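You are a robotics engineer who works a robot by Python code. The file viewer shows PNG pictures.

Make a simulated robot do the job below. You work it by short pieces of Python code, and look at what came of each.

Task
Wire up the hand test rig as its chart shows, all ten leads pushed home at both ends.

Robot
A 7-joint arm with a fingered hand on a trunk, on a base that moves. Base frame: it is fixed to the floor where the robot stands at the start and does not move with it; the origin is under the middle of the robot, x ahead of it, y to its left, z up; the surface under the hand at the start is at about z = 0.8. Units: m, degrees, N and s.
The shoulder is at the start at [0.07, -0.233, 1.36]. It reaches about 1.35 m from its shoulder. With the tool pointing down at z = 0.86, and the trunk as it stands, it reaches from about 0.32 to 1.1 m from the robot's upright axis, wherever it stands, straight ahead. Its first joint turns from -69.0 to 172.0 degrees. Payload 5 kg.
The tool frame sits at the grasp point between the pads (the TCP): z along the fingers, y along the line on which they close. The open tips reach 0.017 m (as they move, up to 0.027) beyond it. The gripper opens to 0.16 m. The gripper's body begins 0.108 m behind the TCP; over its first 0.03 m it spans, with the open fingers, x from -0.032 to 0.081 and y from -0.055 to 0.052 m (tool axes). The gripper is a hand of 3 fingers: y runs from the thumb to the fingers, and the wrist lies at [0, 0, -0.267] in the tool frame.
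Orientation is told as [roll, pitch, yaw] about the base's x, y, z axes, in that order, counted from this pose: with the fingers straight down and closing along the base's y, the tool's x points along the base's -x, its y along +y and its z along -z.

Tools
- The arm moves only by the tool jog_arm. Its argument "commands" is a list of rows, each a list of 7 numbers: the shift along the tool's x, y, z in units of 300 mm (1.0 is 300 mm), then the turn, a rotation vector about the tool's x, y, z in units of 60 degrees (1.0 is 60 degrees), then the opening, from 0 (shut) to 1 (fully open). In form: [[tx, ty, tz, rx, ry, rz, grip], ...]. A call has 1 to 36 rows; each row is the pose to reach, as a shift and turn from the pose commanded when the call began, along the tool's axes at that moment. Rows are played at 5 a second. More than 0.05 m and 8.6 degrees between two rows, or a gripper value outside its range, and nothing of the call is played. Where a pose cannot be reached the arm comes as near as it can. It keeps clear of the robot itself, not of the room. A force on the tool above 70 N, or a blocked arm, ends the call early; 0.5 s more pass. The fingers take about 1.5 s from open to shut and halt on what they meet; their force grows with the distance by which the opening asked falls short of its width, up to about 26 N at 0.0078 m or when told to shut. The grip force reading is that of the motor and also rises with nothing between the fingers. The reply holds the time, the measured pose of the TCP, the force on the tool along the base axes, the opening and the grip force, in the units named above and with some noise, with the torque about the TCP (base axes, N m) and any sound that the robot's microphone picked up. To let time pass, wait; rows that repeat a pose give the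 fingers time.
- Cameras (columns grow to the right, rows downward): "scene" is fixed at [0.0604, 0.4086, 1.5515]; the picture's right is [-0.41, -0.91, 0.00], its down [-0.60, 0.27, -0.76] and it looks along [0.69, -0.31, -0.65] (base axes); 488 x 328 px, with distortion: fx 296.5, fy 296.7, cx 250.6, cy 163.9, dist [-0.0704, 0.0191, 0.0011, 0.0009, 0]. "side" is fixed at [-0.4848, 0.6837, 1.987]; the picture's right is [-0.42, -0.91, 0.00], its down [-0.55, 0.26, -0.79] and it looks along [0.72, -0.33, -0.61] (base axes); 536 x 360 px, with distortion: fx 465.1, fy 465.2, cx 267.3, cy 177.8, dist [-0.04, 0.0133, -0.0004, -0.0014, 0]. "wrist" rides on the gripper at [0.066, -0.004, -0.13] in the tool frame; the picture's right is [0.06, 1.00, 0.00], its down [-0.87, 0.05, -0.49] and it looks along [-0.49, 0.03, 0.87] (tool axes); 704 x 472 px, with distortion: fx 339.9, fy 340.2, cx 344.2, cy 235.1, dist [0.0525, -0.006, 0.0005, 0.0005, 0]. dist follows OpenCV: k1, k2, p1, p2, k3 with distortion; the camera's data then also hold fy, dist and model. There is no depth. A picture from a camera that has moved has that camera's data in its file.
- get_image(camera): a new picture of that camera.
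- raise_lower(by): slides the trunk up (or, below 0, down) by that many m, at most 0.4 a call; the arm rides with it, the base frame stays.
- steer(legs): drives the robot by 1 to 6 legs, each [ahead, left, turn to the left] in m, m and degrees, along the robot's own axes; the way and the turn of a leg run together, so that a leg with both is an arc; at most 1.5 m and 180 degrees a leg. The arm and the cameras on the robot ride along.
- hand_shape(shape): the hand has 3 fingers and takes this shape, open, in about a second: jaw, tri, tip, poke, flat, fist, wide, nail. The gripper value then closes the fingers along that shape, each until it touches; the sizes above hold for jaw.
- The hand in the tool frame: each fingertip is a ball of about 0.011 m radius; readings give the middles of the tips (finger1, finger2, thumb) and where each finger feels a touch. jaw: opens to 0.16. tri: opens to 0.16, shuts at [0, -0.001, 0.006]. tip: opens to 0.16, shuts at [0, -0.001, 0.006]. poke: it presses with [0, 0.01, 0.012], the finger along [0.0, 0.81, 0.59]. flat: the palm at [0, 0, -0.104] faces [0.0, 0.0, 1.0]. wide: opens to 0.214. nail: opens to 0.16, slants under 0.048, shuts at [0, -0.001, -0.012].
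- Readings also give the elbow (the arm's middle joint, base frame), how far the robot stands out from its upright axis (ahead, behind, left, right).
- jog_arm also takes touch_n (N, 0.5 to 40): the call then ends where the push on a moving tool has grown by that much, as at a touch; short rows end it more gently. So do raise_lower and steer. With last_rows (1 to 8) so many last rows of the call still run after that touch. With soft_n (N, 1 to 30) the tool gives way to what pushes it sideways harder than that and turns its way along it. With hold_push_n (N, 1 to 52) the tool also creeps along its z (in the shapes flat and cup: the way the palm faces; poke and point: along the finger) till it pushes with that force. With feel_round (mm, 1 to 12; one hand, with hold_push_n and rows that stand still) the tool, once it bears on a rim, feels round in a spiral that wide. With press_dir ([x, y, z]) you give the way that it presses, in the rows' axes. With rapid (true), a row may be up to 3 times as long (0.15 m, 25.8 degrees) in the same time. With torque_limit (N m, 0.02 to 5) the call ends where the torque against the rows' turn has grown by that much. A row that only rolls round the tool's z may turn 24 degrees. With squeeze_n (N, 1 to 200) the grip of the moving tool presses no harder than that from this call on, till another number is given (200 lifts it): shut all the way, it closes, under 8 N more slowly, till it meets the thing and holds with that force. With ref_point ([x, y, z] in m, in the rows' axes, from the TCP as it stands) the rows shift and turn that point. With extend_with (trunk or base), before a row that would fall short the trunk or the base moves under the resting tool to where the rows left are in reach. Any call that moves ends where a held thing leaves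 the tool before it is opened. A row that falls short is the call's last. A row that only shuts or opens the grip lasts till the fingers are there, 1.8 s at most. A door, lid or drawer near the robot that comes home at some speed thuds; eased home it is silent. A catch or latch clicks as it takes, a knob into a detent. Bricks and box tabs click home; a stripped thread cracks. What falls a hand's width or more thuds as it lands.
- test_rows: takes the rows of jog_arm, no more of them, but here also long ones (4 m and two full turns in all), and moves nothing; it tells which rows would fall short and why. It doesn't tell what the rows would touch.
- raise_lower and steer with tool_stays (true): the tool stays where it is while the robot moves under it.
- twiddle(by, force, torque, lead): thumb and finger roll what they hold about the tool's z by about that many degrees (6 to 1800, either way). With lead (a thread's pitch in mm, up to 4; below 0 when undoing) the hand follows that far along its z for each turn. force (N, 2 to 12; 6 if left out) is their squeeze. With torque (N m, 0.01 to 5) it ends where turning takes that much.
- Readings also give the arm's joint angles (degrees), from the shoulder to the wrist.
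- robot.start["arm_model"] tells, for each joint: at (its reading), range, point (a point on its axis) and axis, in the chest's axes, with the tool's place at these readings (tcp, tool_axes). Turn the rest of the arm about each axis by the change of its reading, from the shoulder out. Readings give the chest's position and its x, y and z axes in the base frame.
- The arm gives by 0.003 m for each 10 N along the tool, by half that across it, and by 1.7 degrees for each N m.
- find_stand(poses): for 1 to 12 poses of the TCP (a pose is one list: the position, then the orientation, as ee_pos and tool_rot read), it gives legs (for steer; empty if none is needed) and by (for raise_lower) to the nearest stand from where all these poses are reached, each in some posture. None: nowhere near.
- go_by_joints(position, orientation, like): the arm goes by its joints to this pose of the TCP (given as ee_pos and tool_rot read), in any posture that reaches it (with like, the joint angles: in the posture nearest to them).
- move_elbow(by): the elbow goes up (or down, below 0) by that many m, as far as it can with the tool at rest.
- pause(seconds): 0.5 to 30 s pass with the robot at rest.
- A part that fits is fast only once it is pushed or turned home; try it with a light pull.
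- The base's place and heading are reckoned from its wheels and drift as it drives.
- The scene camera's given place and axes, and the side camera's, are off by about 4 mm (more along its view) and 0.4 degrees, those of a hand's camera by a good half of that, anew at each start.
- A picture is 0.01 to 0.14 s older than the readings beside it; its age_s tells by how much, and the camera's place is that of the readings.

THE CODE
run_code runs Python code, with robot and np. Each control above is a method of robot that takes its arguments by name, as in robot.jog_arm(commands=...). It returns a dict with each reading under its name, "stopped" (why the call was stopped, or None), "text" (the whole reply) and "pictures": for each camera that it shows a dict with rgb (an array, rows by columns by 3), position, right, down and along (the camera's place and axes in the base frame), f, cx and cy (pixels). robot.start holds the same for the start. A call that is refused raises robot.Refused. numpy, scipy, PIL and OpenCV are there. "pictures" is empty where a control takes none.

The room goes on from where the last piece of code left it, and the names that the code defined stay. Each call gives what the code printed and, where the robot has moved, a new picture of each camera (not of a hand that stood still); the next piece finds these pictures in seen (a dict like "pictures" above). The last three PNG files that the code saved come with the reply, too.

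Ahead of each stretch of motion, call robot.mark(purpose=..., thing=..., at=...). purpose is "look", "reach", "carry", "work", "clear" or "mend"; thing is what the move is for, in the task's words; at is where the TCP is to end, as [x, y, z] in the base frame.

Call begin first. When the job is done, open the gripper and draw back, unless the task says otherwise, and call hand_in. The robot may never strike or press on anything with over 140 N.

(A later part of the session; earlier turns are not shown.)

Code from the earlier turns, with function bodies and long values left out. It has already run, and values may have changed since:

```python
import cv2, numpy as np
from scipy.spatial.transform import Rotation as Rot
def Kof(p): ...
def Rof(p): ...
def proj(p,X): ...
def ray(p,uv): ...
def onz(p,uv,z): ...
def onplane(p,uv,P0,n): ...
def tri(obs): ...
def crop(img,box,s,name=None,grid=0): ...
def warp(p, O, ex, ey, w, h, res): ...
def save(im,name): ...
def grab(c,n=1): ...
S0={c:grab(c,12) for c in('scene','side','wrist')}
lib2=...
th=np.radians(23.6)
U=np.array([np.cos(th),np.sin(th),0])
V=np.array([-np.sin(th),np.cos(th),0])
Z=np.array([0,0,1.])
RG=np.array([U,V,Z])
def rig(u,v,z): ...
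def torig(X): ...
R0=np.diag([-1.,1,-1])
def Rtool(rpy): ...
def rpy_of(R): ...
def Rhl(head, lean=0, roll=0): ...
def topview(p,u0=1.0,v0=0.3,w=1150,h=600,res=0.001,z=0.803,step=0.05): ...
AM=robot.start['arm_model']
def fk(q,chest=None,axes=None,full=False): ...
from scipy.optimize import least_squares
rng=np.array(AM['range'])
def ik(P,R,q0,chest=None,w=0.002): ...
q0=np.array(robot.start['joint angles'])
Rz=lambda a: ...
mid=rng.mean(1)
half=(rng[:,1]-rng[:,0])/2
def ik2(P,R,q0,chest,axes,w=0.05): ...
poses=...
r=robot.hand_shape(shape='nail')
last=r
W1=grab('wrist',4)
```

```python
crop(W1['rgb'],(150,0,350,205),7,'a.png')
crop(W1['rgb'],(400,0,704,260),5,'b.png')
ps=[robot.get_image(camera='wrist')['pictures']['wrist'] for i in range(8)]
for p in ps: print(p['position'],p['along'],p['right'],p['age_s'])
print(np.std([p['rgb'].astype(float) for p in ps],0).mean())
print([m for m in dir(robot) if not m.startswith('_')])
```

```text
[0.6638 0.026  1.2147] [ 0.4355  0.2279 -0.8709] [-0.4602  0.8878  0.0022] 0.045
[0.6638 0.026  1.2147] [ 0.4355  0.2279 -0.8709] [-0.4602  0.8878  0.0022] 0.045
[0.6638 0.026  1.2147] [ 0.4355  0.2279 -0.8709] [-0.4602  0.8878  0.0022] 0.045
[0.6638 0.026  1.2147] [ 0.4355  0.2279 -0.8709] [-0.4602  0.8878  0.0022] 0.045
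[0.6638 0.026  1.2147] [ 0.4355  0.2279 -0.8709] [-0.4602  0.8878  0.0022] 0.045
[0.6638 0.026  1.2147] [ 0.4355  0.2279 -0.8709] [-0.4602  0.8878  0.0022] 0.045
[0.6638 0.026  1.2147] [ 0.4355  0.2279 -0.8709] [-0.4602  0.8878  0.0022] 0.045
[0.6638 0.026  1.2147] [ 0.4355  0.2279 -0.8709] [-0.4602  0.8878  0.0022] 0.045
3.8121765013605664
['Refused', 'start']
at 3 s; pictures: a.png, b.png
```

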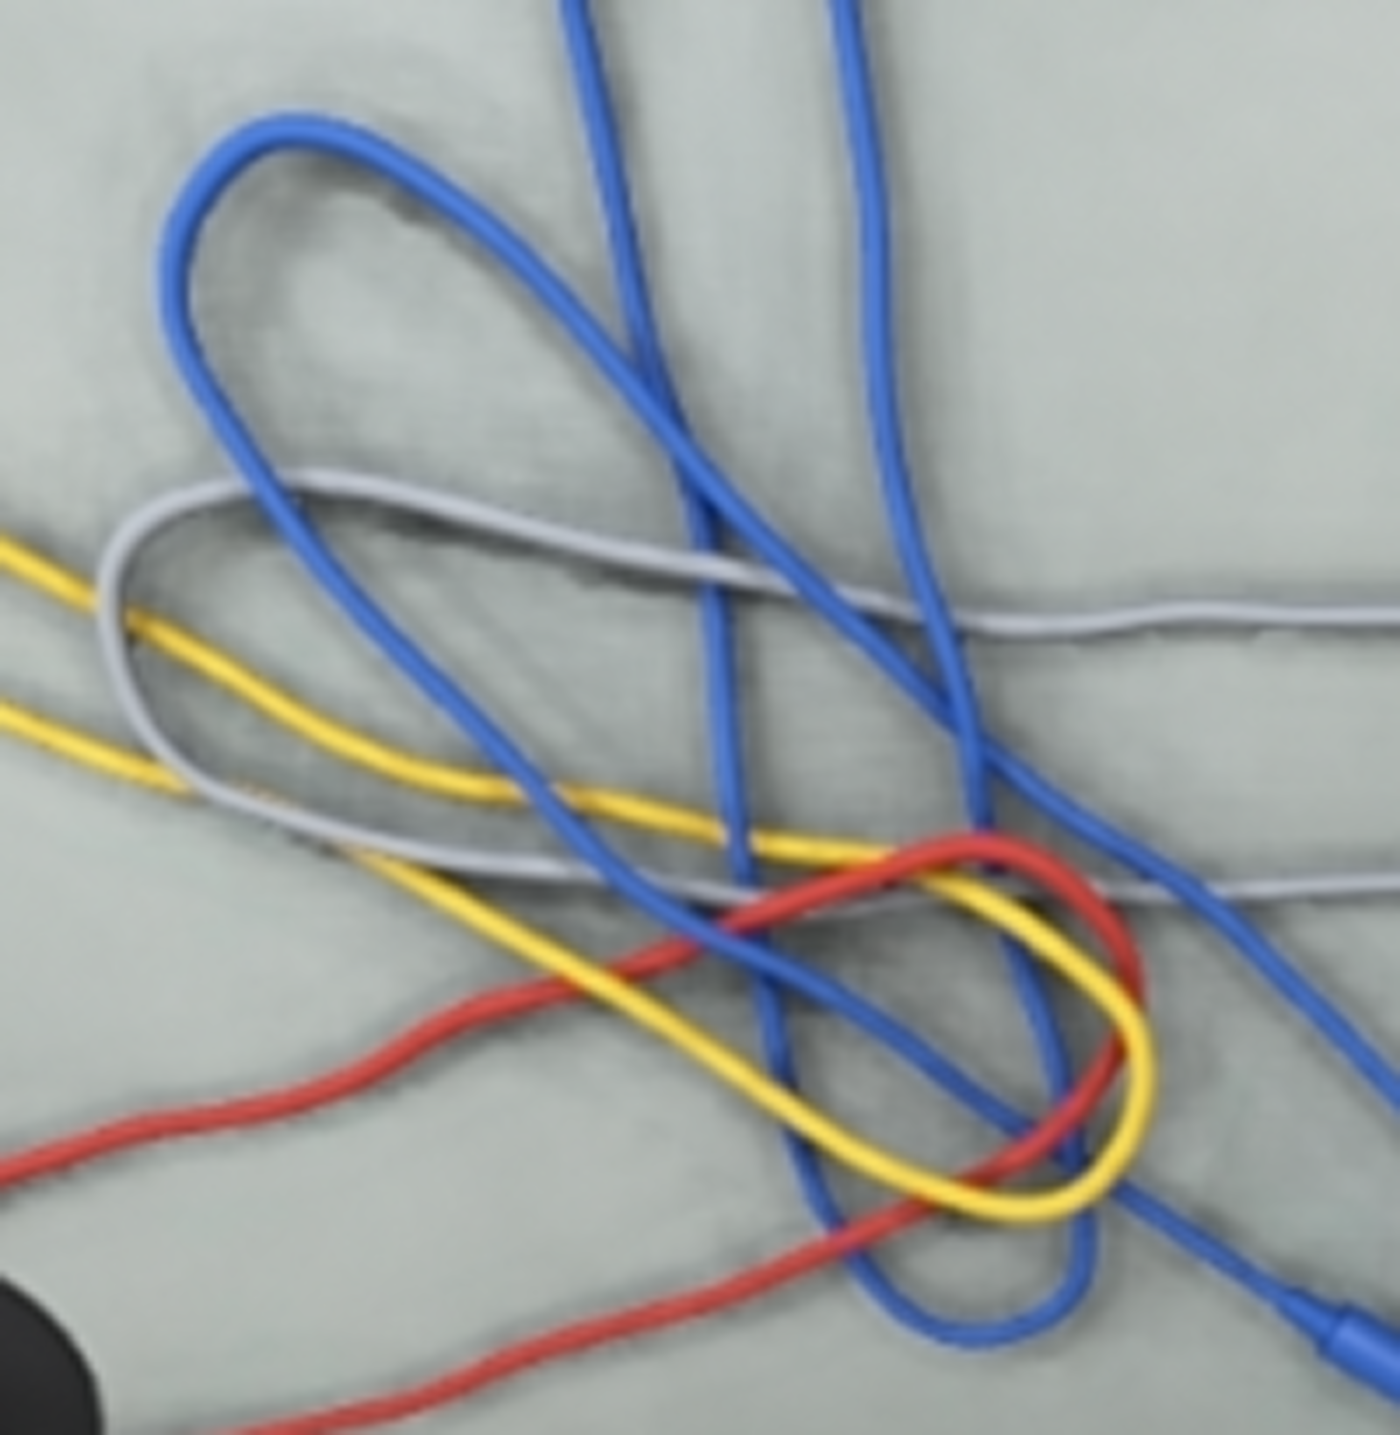

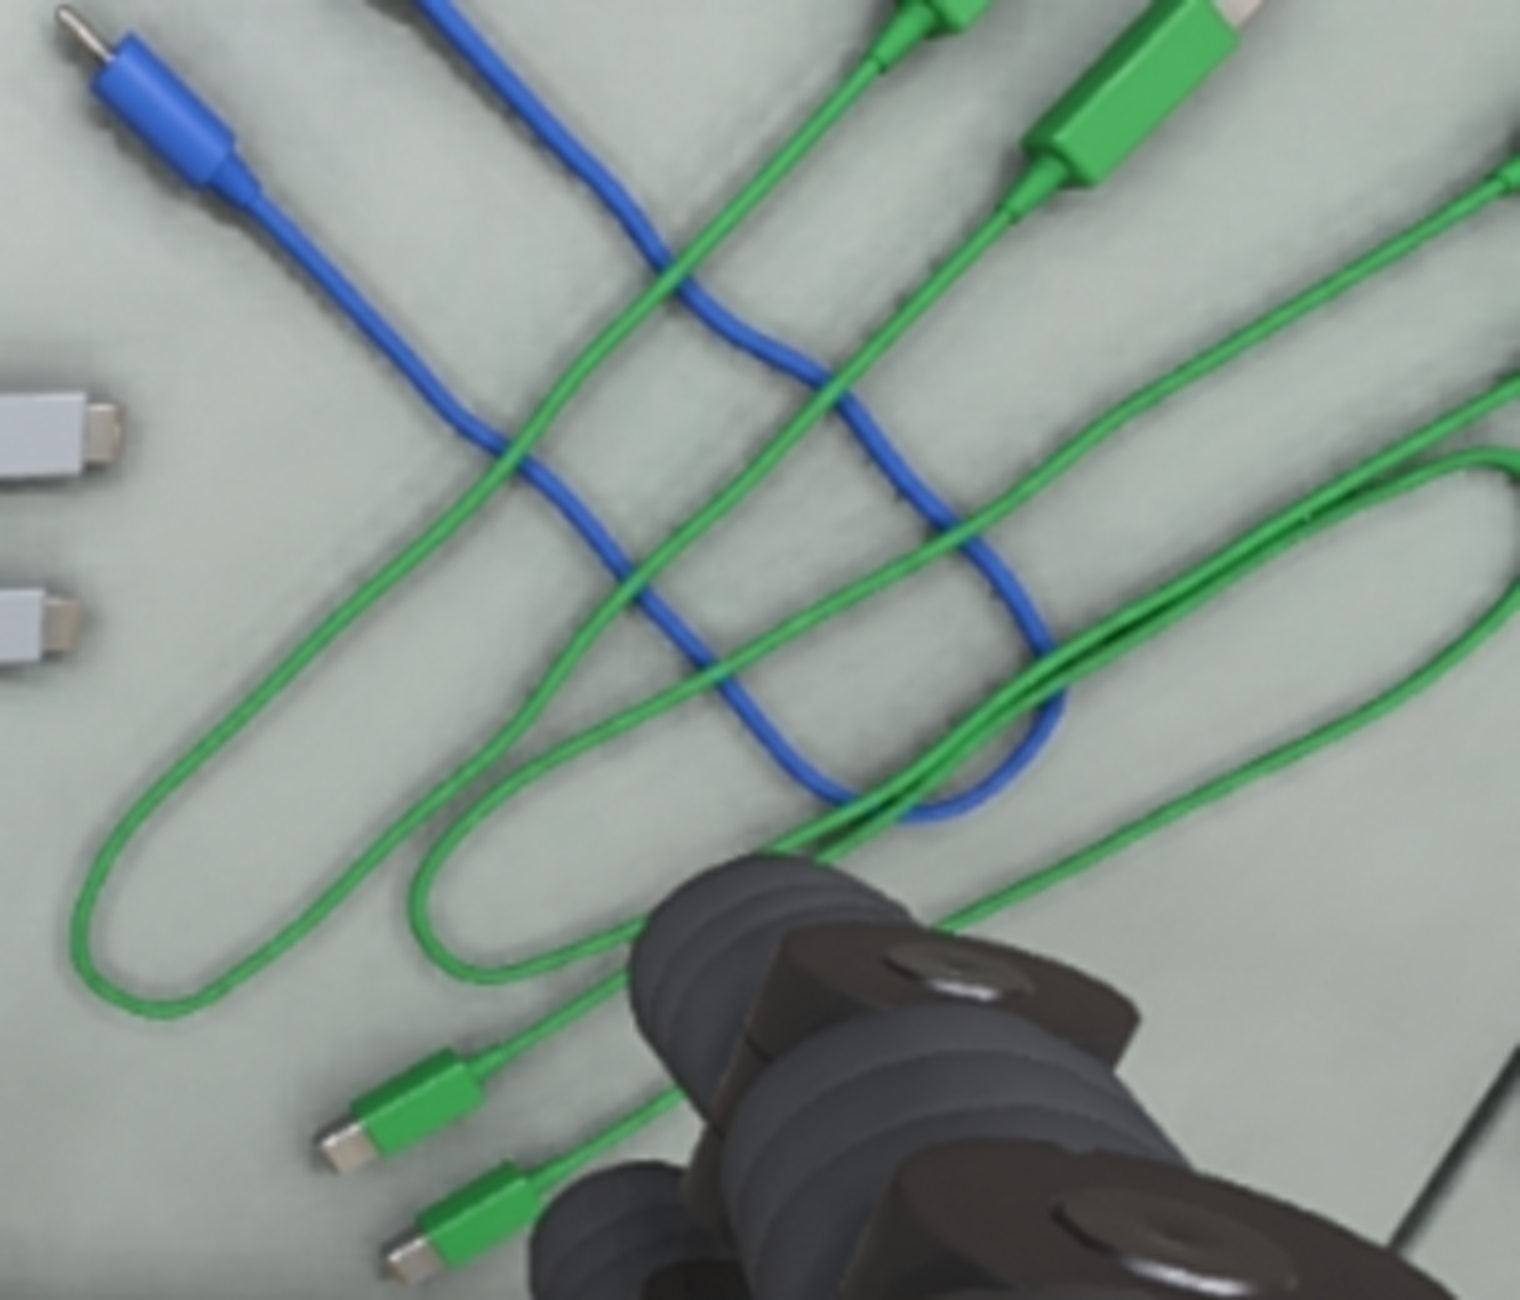

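```python
lib3=r'''
LOG=[]
def mount_from(p,r):
    Rt=Rtool(r['tool_rot']); return Rt.T@(np.array(p['position'])-np.array(r['ee_pos'])), Rof(p)@Rt
def tool_of(p):
    R=Rof(p).T@MR   # MR rows: camera axes in the tool frame
    return np.array(p['position'])-R@MP,R
def hlr(R):
    a=Rot.from_matrix(RG@R@R0.T).as_euler('xyz',degrees=True); return np.round([a[2],-a[1],a[0]],2)
ST={}
def sync():
    p=robot.get_image(camera='wrist')['pictures']['wrist']; P,R=tool_of(p); ST['P']=P; ST['R']=R; return P,R
def meas():
    p=robot.get_image(camera='wrist')['pictures']['wrist']; return tool_of(p)
def show(r,keys=('time_s','ft_force','torque','finger_gap','grasp_force','fingertips','joint angles')):
    std=('time_s','ee_pos','tool_rot','ft_force','torque','finger_gap','grasp_force','shape','fingertips','joint angles','elbow','trunk travel','robot x','stands out','chest ')
    P,R=meas()
    print('tcp(rig)',np.round(torig(P),4),'hlr',hlr(R),'cmd',np.round(torig(ST['P']),4),'| stopped:',r['stopped'])
    print('  ',' '.join('%s=%s'%(k,r.get(k)) for k in keys))
    for l in r['text'].split('\n'):
        if not l.startswith(std): print('   >',l)
def rows_of(poses):
    P0,Rr=ST['P'],ST['R']; rows=[]; prev=np.zeros(3)
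    for P,R,g in poses:
        rv=Rot.from_matrix(Rr.T@R).as_rotvec(); n=np.linalg.norm(rv)
        if n>1e-6:
            alt=rv-rv/n*2*np.pi
            if np.linalg.norm(alt-prev)<np.linalg.norm(rv-prev): rv=alt
        prev=rv
        rows.append([float(x) for x in np.r_[Rr.T@(P-P0)/0.3,np.degrees(rv)/60,np.clip(g,0,1)]])
    return rows
def play(poses,quiet=False,**kw):
    r=None
    while len(poses):
        n=len(poses); k=n if n<=36 else int(np.ceil(n/np.ceil(n/36)))
        part,poses=poses[:k],poses[k:]
        r=robot.jog_arm(commands=rows_of(part),**kw)
        ST['P'],ST['R'],ST['g']=part[-1]
        ST['r']=r
        if 'wrist' in r['pictures']: LOG.append((r['ee_pos'],r['tool_rot'],{k:v for k,v in r['pictures']['wrist'].items() if k!='rgb'}))
        if r['stopped'] or 'hold_push_n' in kw or 'short' in r['text']:
            sync()
            if r['stopped']: break
    if not quiet: show(r)
    return r
def state():
    a=hlr(ST['R']); h=a[0]+360*np.round((ST.get('h',0)-a[0])/360)
    return np.r_[torig(ST['P']),h,a[1],a[2],ST['g']]
def path(wps,vmax=0.046,amax=8.0,smooth=0.25,ease=(2,3)):
    # waypoints: [u,v,z,head,lean,roll,grip] in rig axes; corners rounded; eased at both ends
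    pts=np.array([state()]+[np.array(w,float) for w in wps])
    def cost(a,b):
        d=b-a
        return np.maximum(np.maximum(np.linalg.norm(d[...,:3],axis=-1)/vmax,np.linalg.norm(d[...,3:6],axis=-1)/amax),np.abs(d[...,6])/0.14)
    for it in range(4):
        if len(pts)<3: break
        new=[pts[0]]
        for i in range(len(pts)-1):
            a,b=pts[i],pts[i+1]; f=smooth if it==0 else 0.25
            if i>0: new.append(a+(b-a)*f)
            if i<len(pts)-2: new.append(b+(a-b)*f)
        new.append(pts[-1]); pts=np.array(new)
    s=np.r_[0,np.cumsum(cost(pts[:-1],pts[1:])+1e-9)]; L=s[-1]
    n=max(1,int(np.ceil(L)))
    while True:
        w=np.array([min(1,(i+1)/(ease[0]+1),(n-i)/(ease[1]+1)) for i in range(n)])
        if w.sum()>=L or n>200: break
        n+=1
    t=np.cumsum(w)/w.sum()*L
    out=np.array([np.interp(t,s,pts[:,k]) for k in range(7)]).T
    return out
def poses_of(out): return [(rig(*o[:3]),Rhl(*o[3:6]),o[6]) for o in out]
def go(wps,test=False,hold=0,pk={},**kw):
    out=path(wps,**pk); ps=poses_of(out)+poses_of(out[-1:])*hold
    if test:
        k=max(1,int(np.ceil(len(ps)/36))); print(len(ps),'rows:',robot.test_rows(commands=rows_of(ps[::-1][::k][::-1]))['text']); return
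    r=play(ps,**kw); ST['h']=out[-1][3]; return r
'''
open('lib3.py','w').write(lib3); exec(lib3)
a=mount_from(robot.start['pictures']['wrist'],robot.start); b=mount_from(W1,last); print(a,b)
MP=np.array([0.066,-0.004,-0.13]); u_,s_,vt_=np.linalg.svd(a[1]+b[1]); MR=u_@vt_
print(sync()); ST['g']=1.0; ST['h']=0
print(state())
W0=S0['wrist']
save(topview(W0,u0=0.95,v0=-0.55,res=0.0003,w=900,h=900,z=0.812,step=0.02),'a.png')
go([[0.74,-0.60,0.95,-8,12,0,0.3],[0.745,-0.715,0.87,-10,12,0,0.18]],test=True)
```

```text
(array([ 0.06465828, -0.0037    , -0.1311751 ]), array([[ 6.20275111e-02,  9.98074290e-01, -5.47692729e-04],
       [-8.67793939e-01,  5.36598611e-02, -4.94018521e-01],
       [-4.93037796e-01,  3.11180237e-02,  8.69451207e-01]])) (array([ 0.06717575, -0.00412716, -0.12929035]), array([[ 6.28247363e-02,  9.98024519e-01, -3.33283495e-04],
       [-8.68370621e-01,  5.44985365e-02, -4.92912137e-01],
       [-4.91920235e-01,  3.12564886e-02,  8.70079027e-01]]))
(array([0.72219469, 0.05638293, 1.08455033]), array([[-9.14795311e-01, -4.03907918e-01, -2.81664555e-03],
       [-4.03910769e-01,  9.14798249e-01,  5.04783895e-04],
       [ 2.37277621e-03,  1.59944741e-03, -9.99995906e-01]]))
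[ 0.68436515 -0.23746274  1.08455033  0.22       -0.14        0.09
  1.        ]
15 rows: every row is in reach
fingertips at the last pose, as now bent (base frame): [[0.934, -0.272, 0.863], [0.962, -0.265, 0.869], [0.991, -0.446, 0.867]]
at 3 s; pictures: scene, wrist, side, a.png
```

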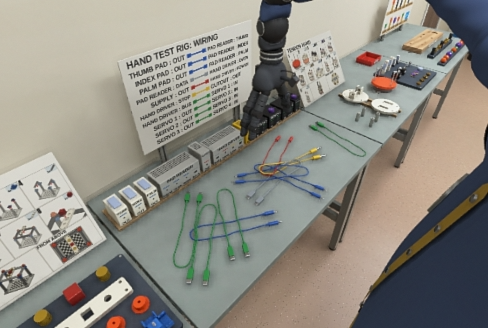

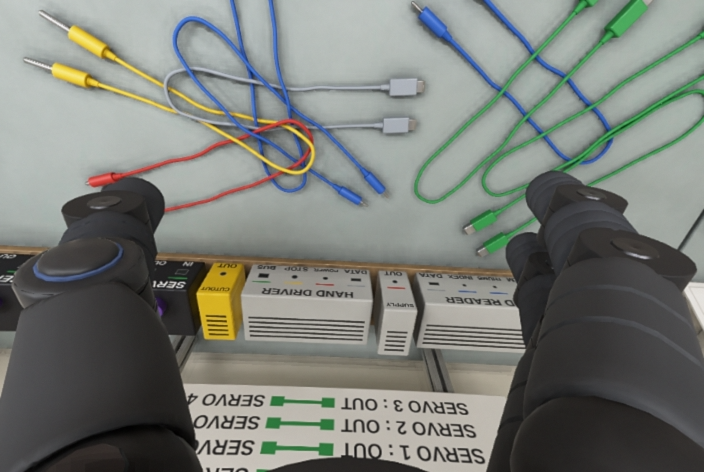

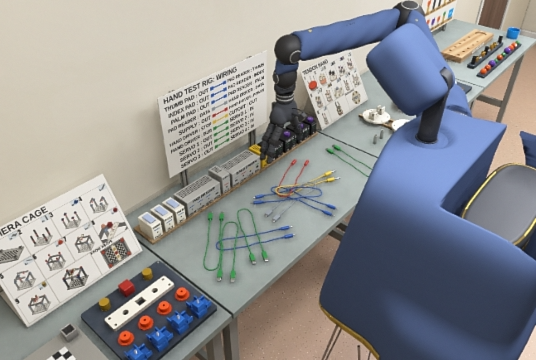

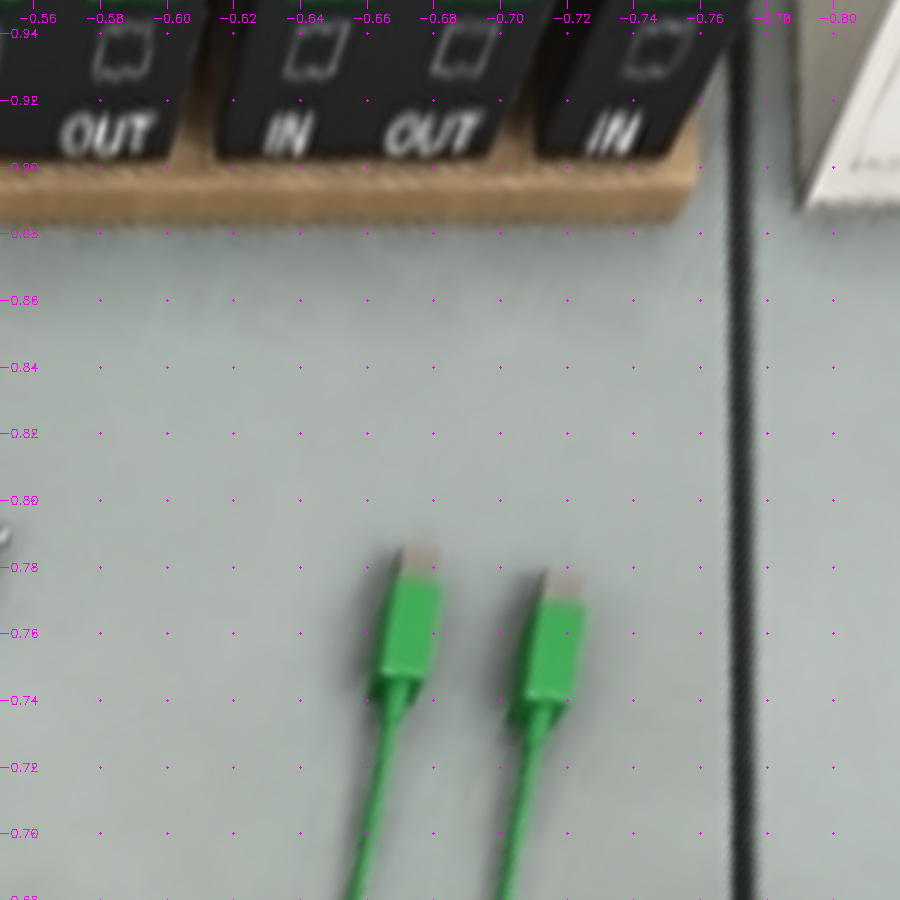

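```python
robot.mark(purpose='reach',thing='green lead, plug for SERVO 4 IN',at=list(rig(0.752,-0.716,0.86)))
r=go([[0.735,-0.68,0.94,-9,10,0,0.2],[0.750,-0.716,0.86,-10,10,0,0.175]])
W2=grab('wrist',4)
crop(W2['rgb'],(180,100,520,400),4,'a.png',20)
sc=grab('scene',4); sd=grab('side',4)
save(np.hstack([crop(sc['rgb'],(270,40,370,150),7),crop(sd['rgb'],(290,65,390,175),7)]),'b.png')
save(topview(W2,u0=0.85,v0=-0.62,res=0.0002,w=900,h=900,z=0.814,step=0.02),'c.png')
```

```text
tcp(rig) [ 0.7485 -0.715   0.8626] hlr [-9.8  10.08 -0.07] cmd [ 0.75  -0.716  0.86 ] | stopped: None
   time_s=6.7 ft_force=[-0.8, 0.0, 0.1] torque=[0.01, 0.01, -0.01] finger_gap=0.0308 grasp_force=0.1 fingertips=[[0.0154, 0.025, -0.0126], [-0.0146, 0.0241, -0.0121], [-0.0004, -0.0266, -0.0129]] joint angles=[103.2, 76.1, -124.2, 88.3, -59.2, -0.5, 22.3]
   > joints allow a turn about the tool's z of: [150.0, -190.0]
at 7 s; pictures: scene, wrist, side, a.png, b.png, c.png
```

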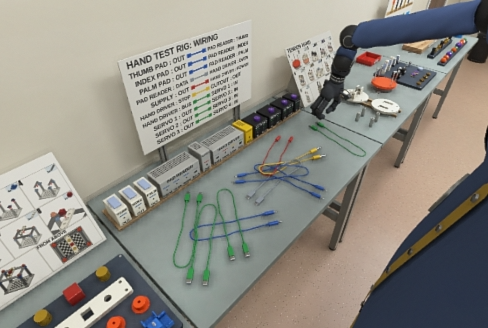

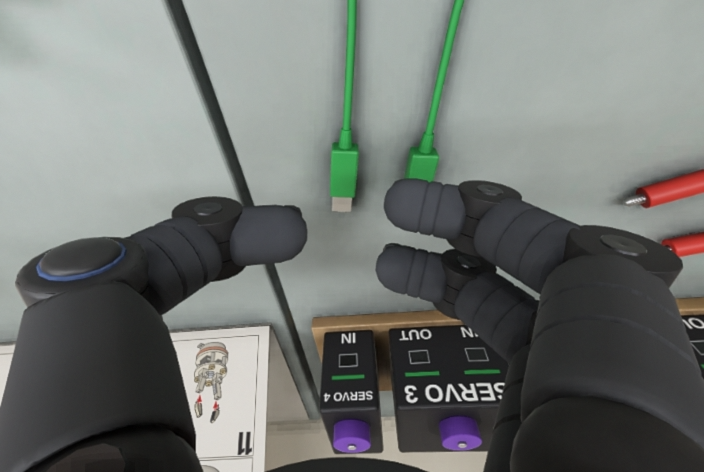

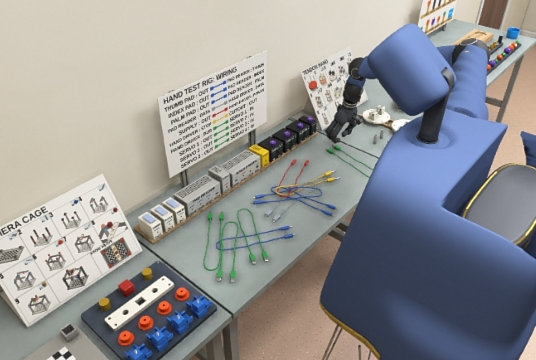

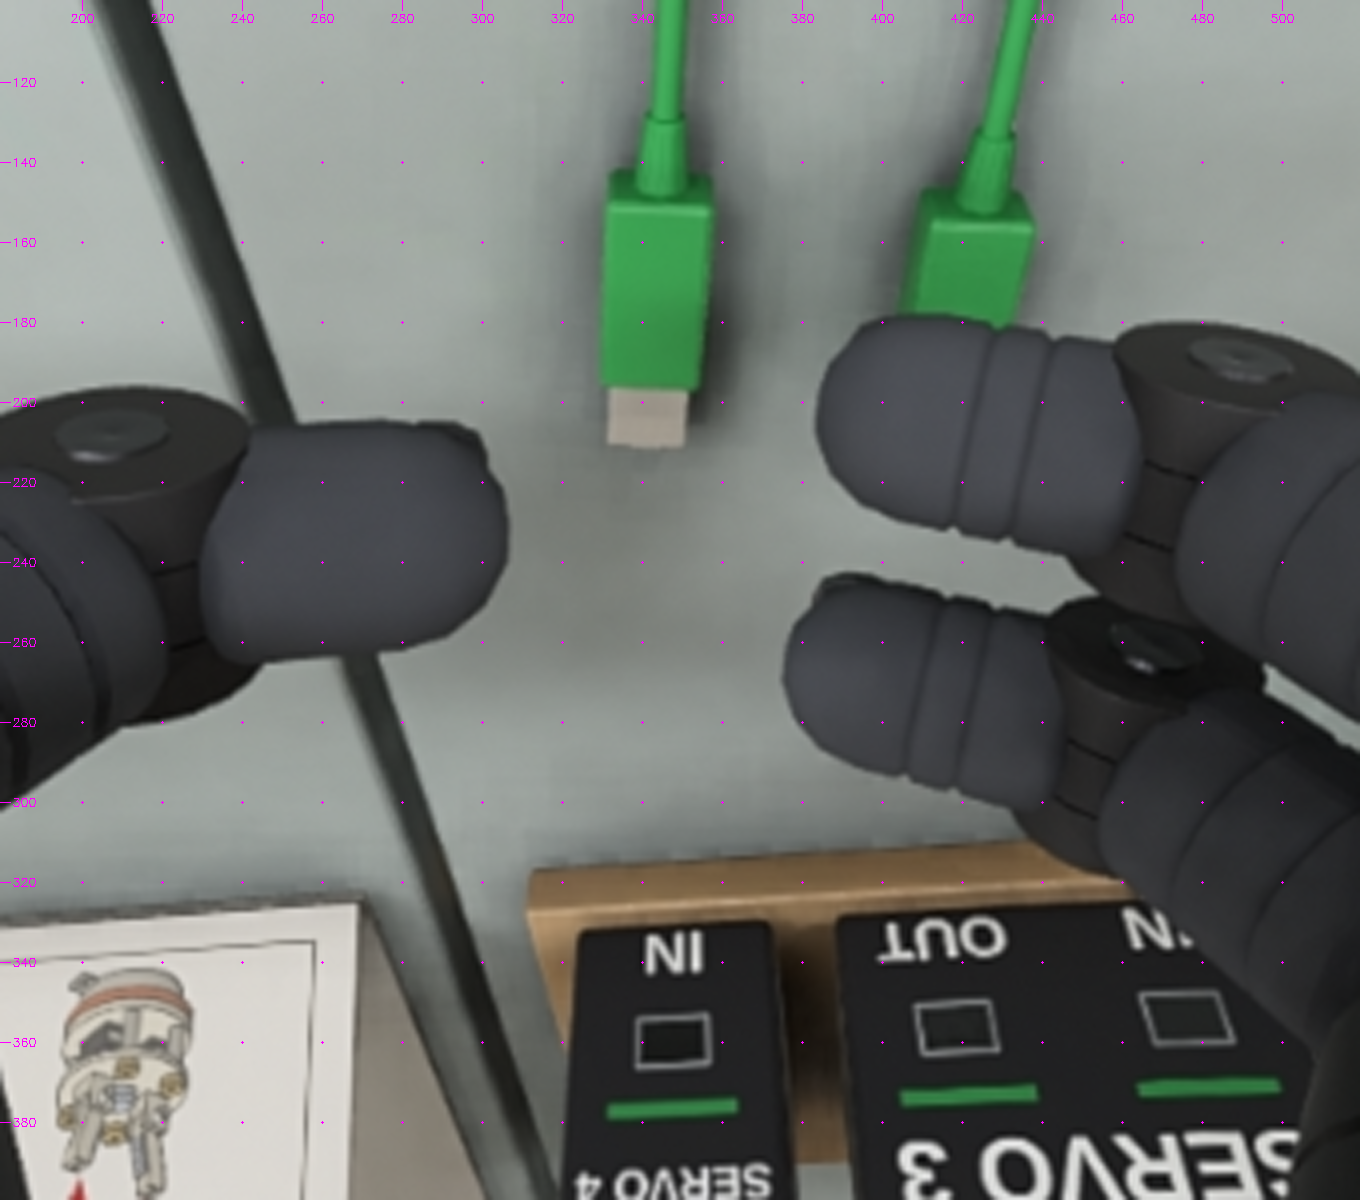

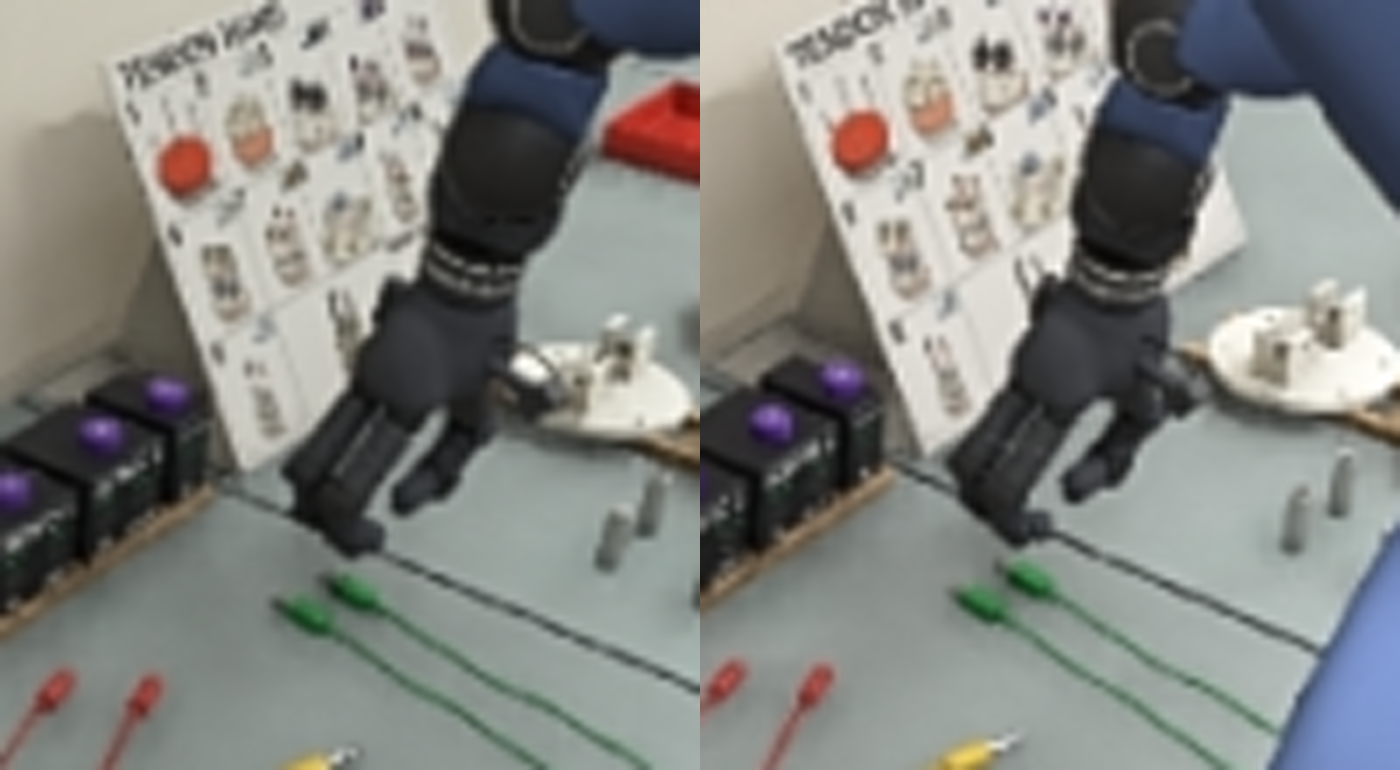

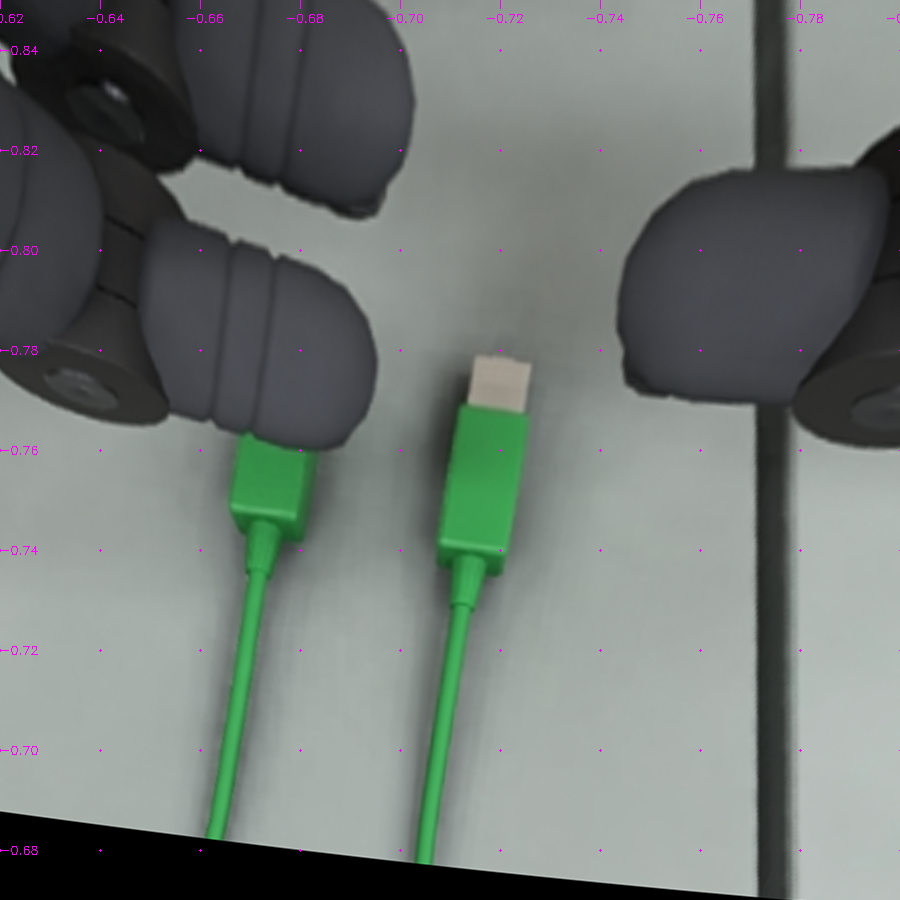

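```python
def toolcam(p):
    q=dict(p); q['position']=MP; q['right'],q['down'],q['along']=MR; return q
T2=toolcam(W2); T0=toolcam(W0)
ex=np.array([1.,0,0])
print('tips proj',proj(T2,[[0.015,0.025,-0.0125],[-0.015,0.025,-0.0125],[0,-0.0262,-0.0129]]))
print('open tips proj',proj(T0,[[0.015,0.091,0.006],[-0.015,0.091,0.006],[0,-0.092,0.005]]))
for x in(0.013,0.015):
    print('thumb dip',onplane(T2,(207.5,208.5),(x,0,0),ex),'pip',onplane(T2,(78,258),(x+.002,0,0),ex),'| open',onplane(T0,(103,202),(x,0,0),ex),onplane(T0,(78,258),(x+.002,0,0),ex))
    print('f1 dip',onplane(T2,(489.5,189.5),(x+.014,0,0),ex),'pip',onplane(T2,(625,244),(x+.016,0,0),ex),'| open',onplane(T0,(592,195),(x+.014,0,0),ex),onplane(T0,(632,247),(x+.016,0,0),ex))
    print('f2 dip',onplane(T2,(468,261),(x-.016,0,0),ex))
crop(W2['rgb'],(325,330,505,390),8,'a.png',10)
crop(W2['rgb'],(315,115,375,225),12,'b.png',10)
crop(W0['rgb'],(260,300,500,440),6,'c.png',10)
```

```text
tips proj [[412.54096272 202.80688237]
 [400.98885918 268.25140792]
 [277.13110197 230.79241627]]
open tips proj [[561.3489893  193.16838275]
 [536.56450467 253.05168451]
 [127.67483602 201.98556042]]
thumb dip [ 0.013      -0.04773067 -0.02302402] pip [ 0.015      -0.06605171 -0.05837665] | open [ 0.013      -0.08193355 -0.02271252] [ 0.015      -0.06605171 -0.05837665]
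f1 dip [ 0.027       0.04559927 -0.02604984] pip [ 0.029       0.06224134 -0.06169571] | open [ 0.027       0.07818339 -0.02625812] [ 0.029       0.06288329 -0.06292433]
f2 dip [-0.003       0.04703177 -0.02274119]
thumb dip [ 0.015      -0.04608045 -0.02706085] pip [ 0.017      -0.06361831 -0.06118541] | open [ 0.015      -0.07899266 -0.0267611 ] [ 0.017      -0.06361831 -0.06118541]
f1 dip [ 0.029       0.04305571 -0.03138062] pip [ 0.031       0.05866073 -0.06538784] | open [ 0.029       0.07396886 -0.03157822] [ 0.031       0.05926798 -0.06655004]
f2 dip [-0.001       0.04555258 -0.02585014]
at 7 s; pictures: a.png, b.png, c.png
```

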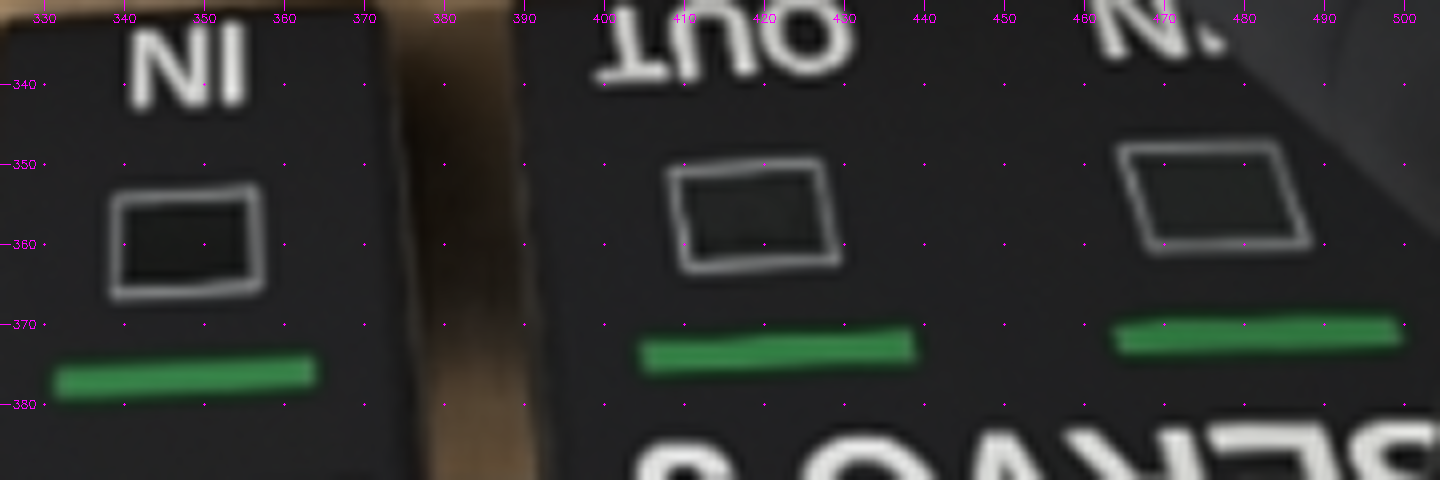

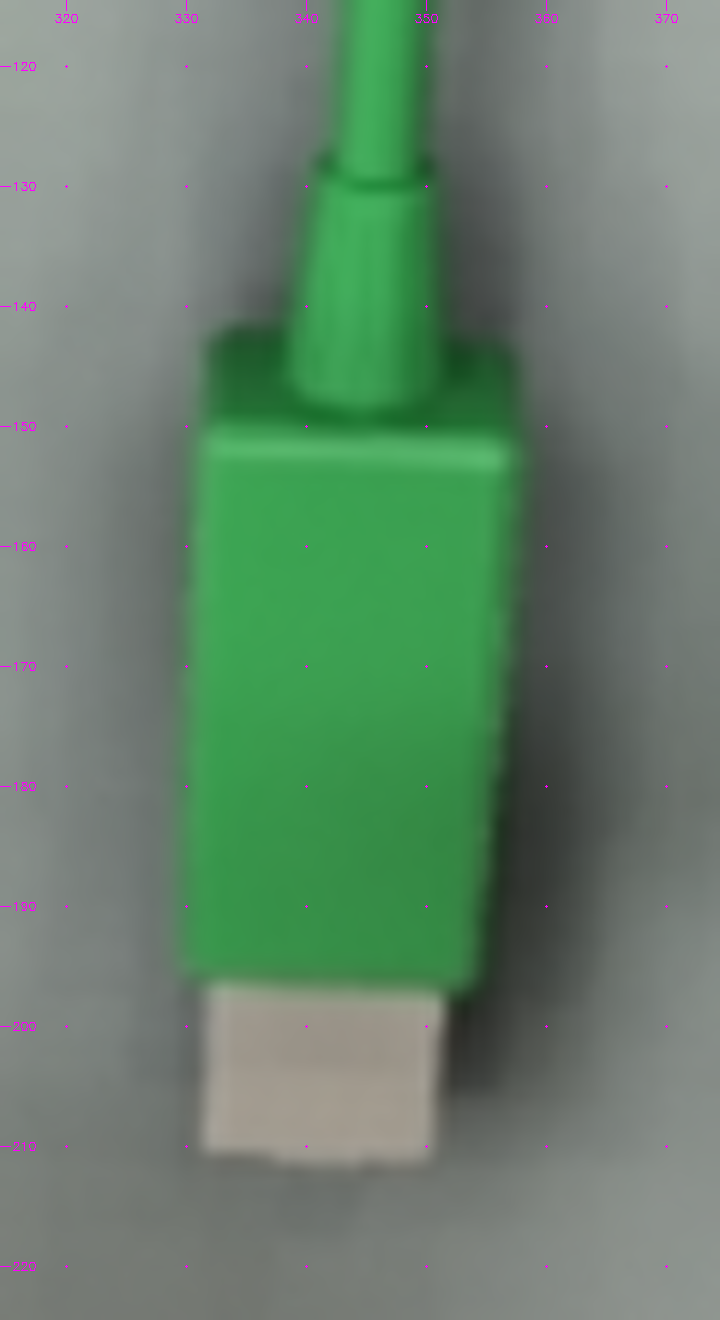

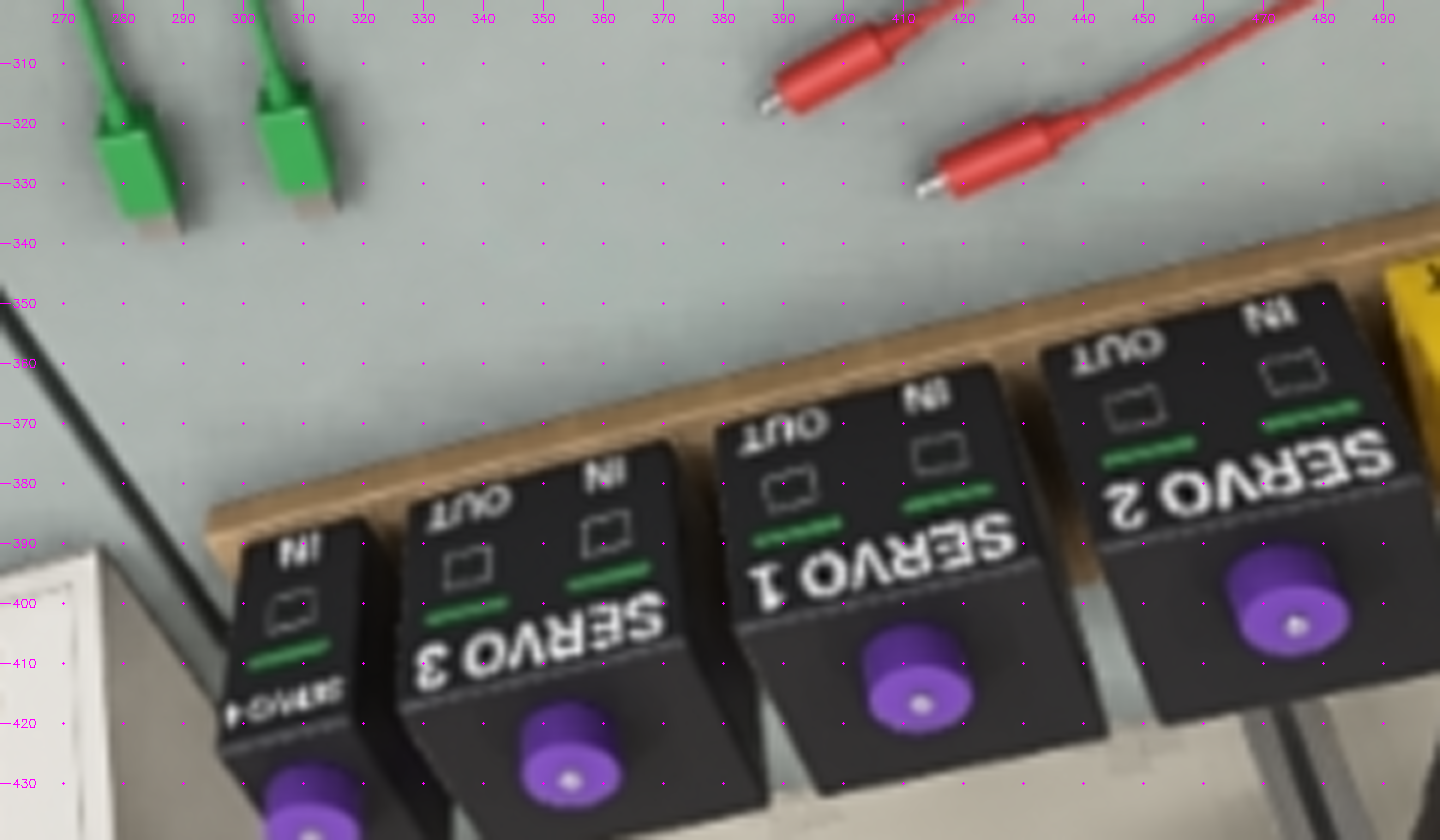

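```python
for n,a,b in(('S4in',(347.8,359.7),(308.0,401.2)),('S3out',(418.7,356.3),(337.4,393.8)),('S3in',(476.0,354.2),(360.4,388.0)),('plugTopRear',(344.2,151.6),(279.6,321.6)),('plugTopFront',(341.8,196.7),(284.2,335.4))):
    X,e=tri([(W2,a),(W0,b)]); print(n,np.round(torig(X),4),e)
for uv in((331,151),(357.5,152),(329.7,196.3),(354,197.2),(331.3,210.5),(350.7,211.2),(345.8,130)): print(uv,np.round(torig(onz(W2,uv,0.812)),4))
robot.mark(purpose='reach',thing='green lead, plug for SERVO 4 IN',at=list(rig(0.745,-0.716,0.845)))
r=robot.hand_shape(shape='tip'); ST['g']=1.0; show(r)
r=go([[0.745,-0.7165,0.85,9,0,0,0.14]])
W3=grab('wrist',4)
crop(W3['rgb'],(180,100,520,400),4,'a.png',20)
sc=grab('scene',4); sd=grab('side',4)
save(np.hstack([crop(sc['rgb'],(270,40,370,150),7),crop(sd['rgb'],(290,65,390,175),7)]),'b.png')
save(topview(W3,u0=0.85,v0=-0.62,res=0.0002,w=900,h=900,z=0.812,step=0.02),'c.png')
```

```text
S4in [ 0.8985 -0.729   0.8397] [array([-0.25,  0.76]), array([ 0.08, -0.37])]
S3out [ 0.9001 -0.6756  0.8383] [array([-0.08,  0.45]), array([ 0.02, -0.22])]
S3in [ 0.8999 -0.6341  0.8383] [array([-0.01,  0.16]), array([ 0.  , -0.08])]
plugTopRear [ 0.7425 -0.7151  0.8089] [array([-0.71, -1.  ]), array([0.3 , 0.27])]
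plugTopFront [ 0.7692 -0.7192  0.8122] [array([-0.21, -0.41]), array([0.1 , 0.13])]
(331, 151) [ 0.7406 -0.7215  0.812 ]
(357.5, 152) [ 0.7426 -0.7077  0.812 ]
(329.7, 196.3) [ 0.7686 -0.7261  0.812 ]
(354, 197.2) [ 0.7706 -0.7121  0.812 ]
(331.3, 210.5) [ 0.7787 -0.7265  0.812 ]
(350.7, 211.2) [ 0.7804 -0.715   0.812 ]
(345.8, 130) [ 0.7301 -0.7125  0.812 ]
tcp(rig) [ 0.7487 -0.7149  0.8624] hlr [-9.8  10.07 -0.04] cmd [ 0.75  -0.716  0.86 ] | stopped: None
   time_s=7.6 ft_force=[-0.1, 1.0, -0.4] torque=[-0.02, -0.02, 0.02] finger_gap=0.1594 grasp_force=0.2 fingertips=[[0.0149, 0.0894, 0.0078], [-0.0152, 0.09, 0.0072], [-0.0005, -0.0886, 0.0062]] joint angles=[103.2, 76.0, -124.2, 88.3, -59.2, -0.5, 22.3]
tcp(rig) [ 0.7436 -0.7165  0.8529] hlr [ 8.7  -0.19 -0.14] cmd [ 0.745  -0.7165  0.85  ] | stopped: None
   time_s=9.9 ft_force=[-0.5, -0.1, 0.4] torque=[0.01, 0.0, -0.01] finger_gap=0.0395 grasp_force=0.1 fingertips=[[0.0149, 0.0254, 0.0063], [-0.015, 0.0252, 0.0062], [0.0, -0.0392, 0.006]] joint angles=[102.3, 69.4, -126.4, 80.3, -65.9, 7.8, 2.7]
   > joints allow a turn about the tool's z of: [170.0, -180.0]
at 10 s; pictures: scene, wrist, side, a.png, b.png, c.png
```

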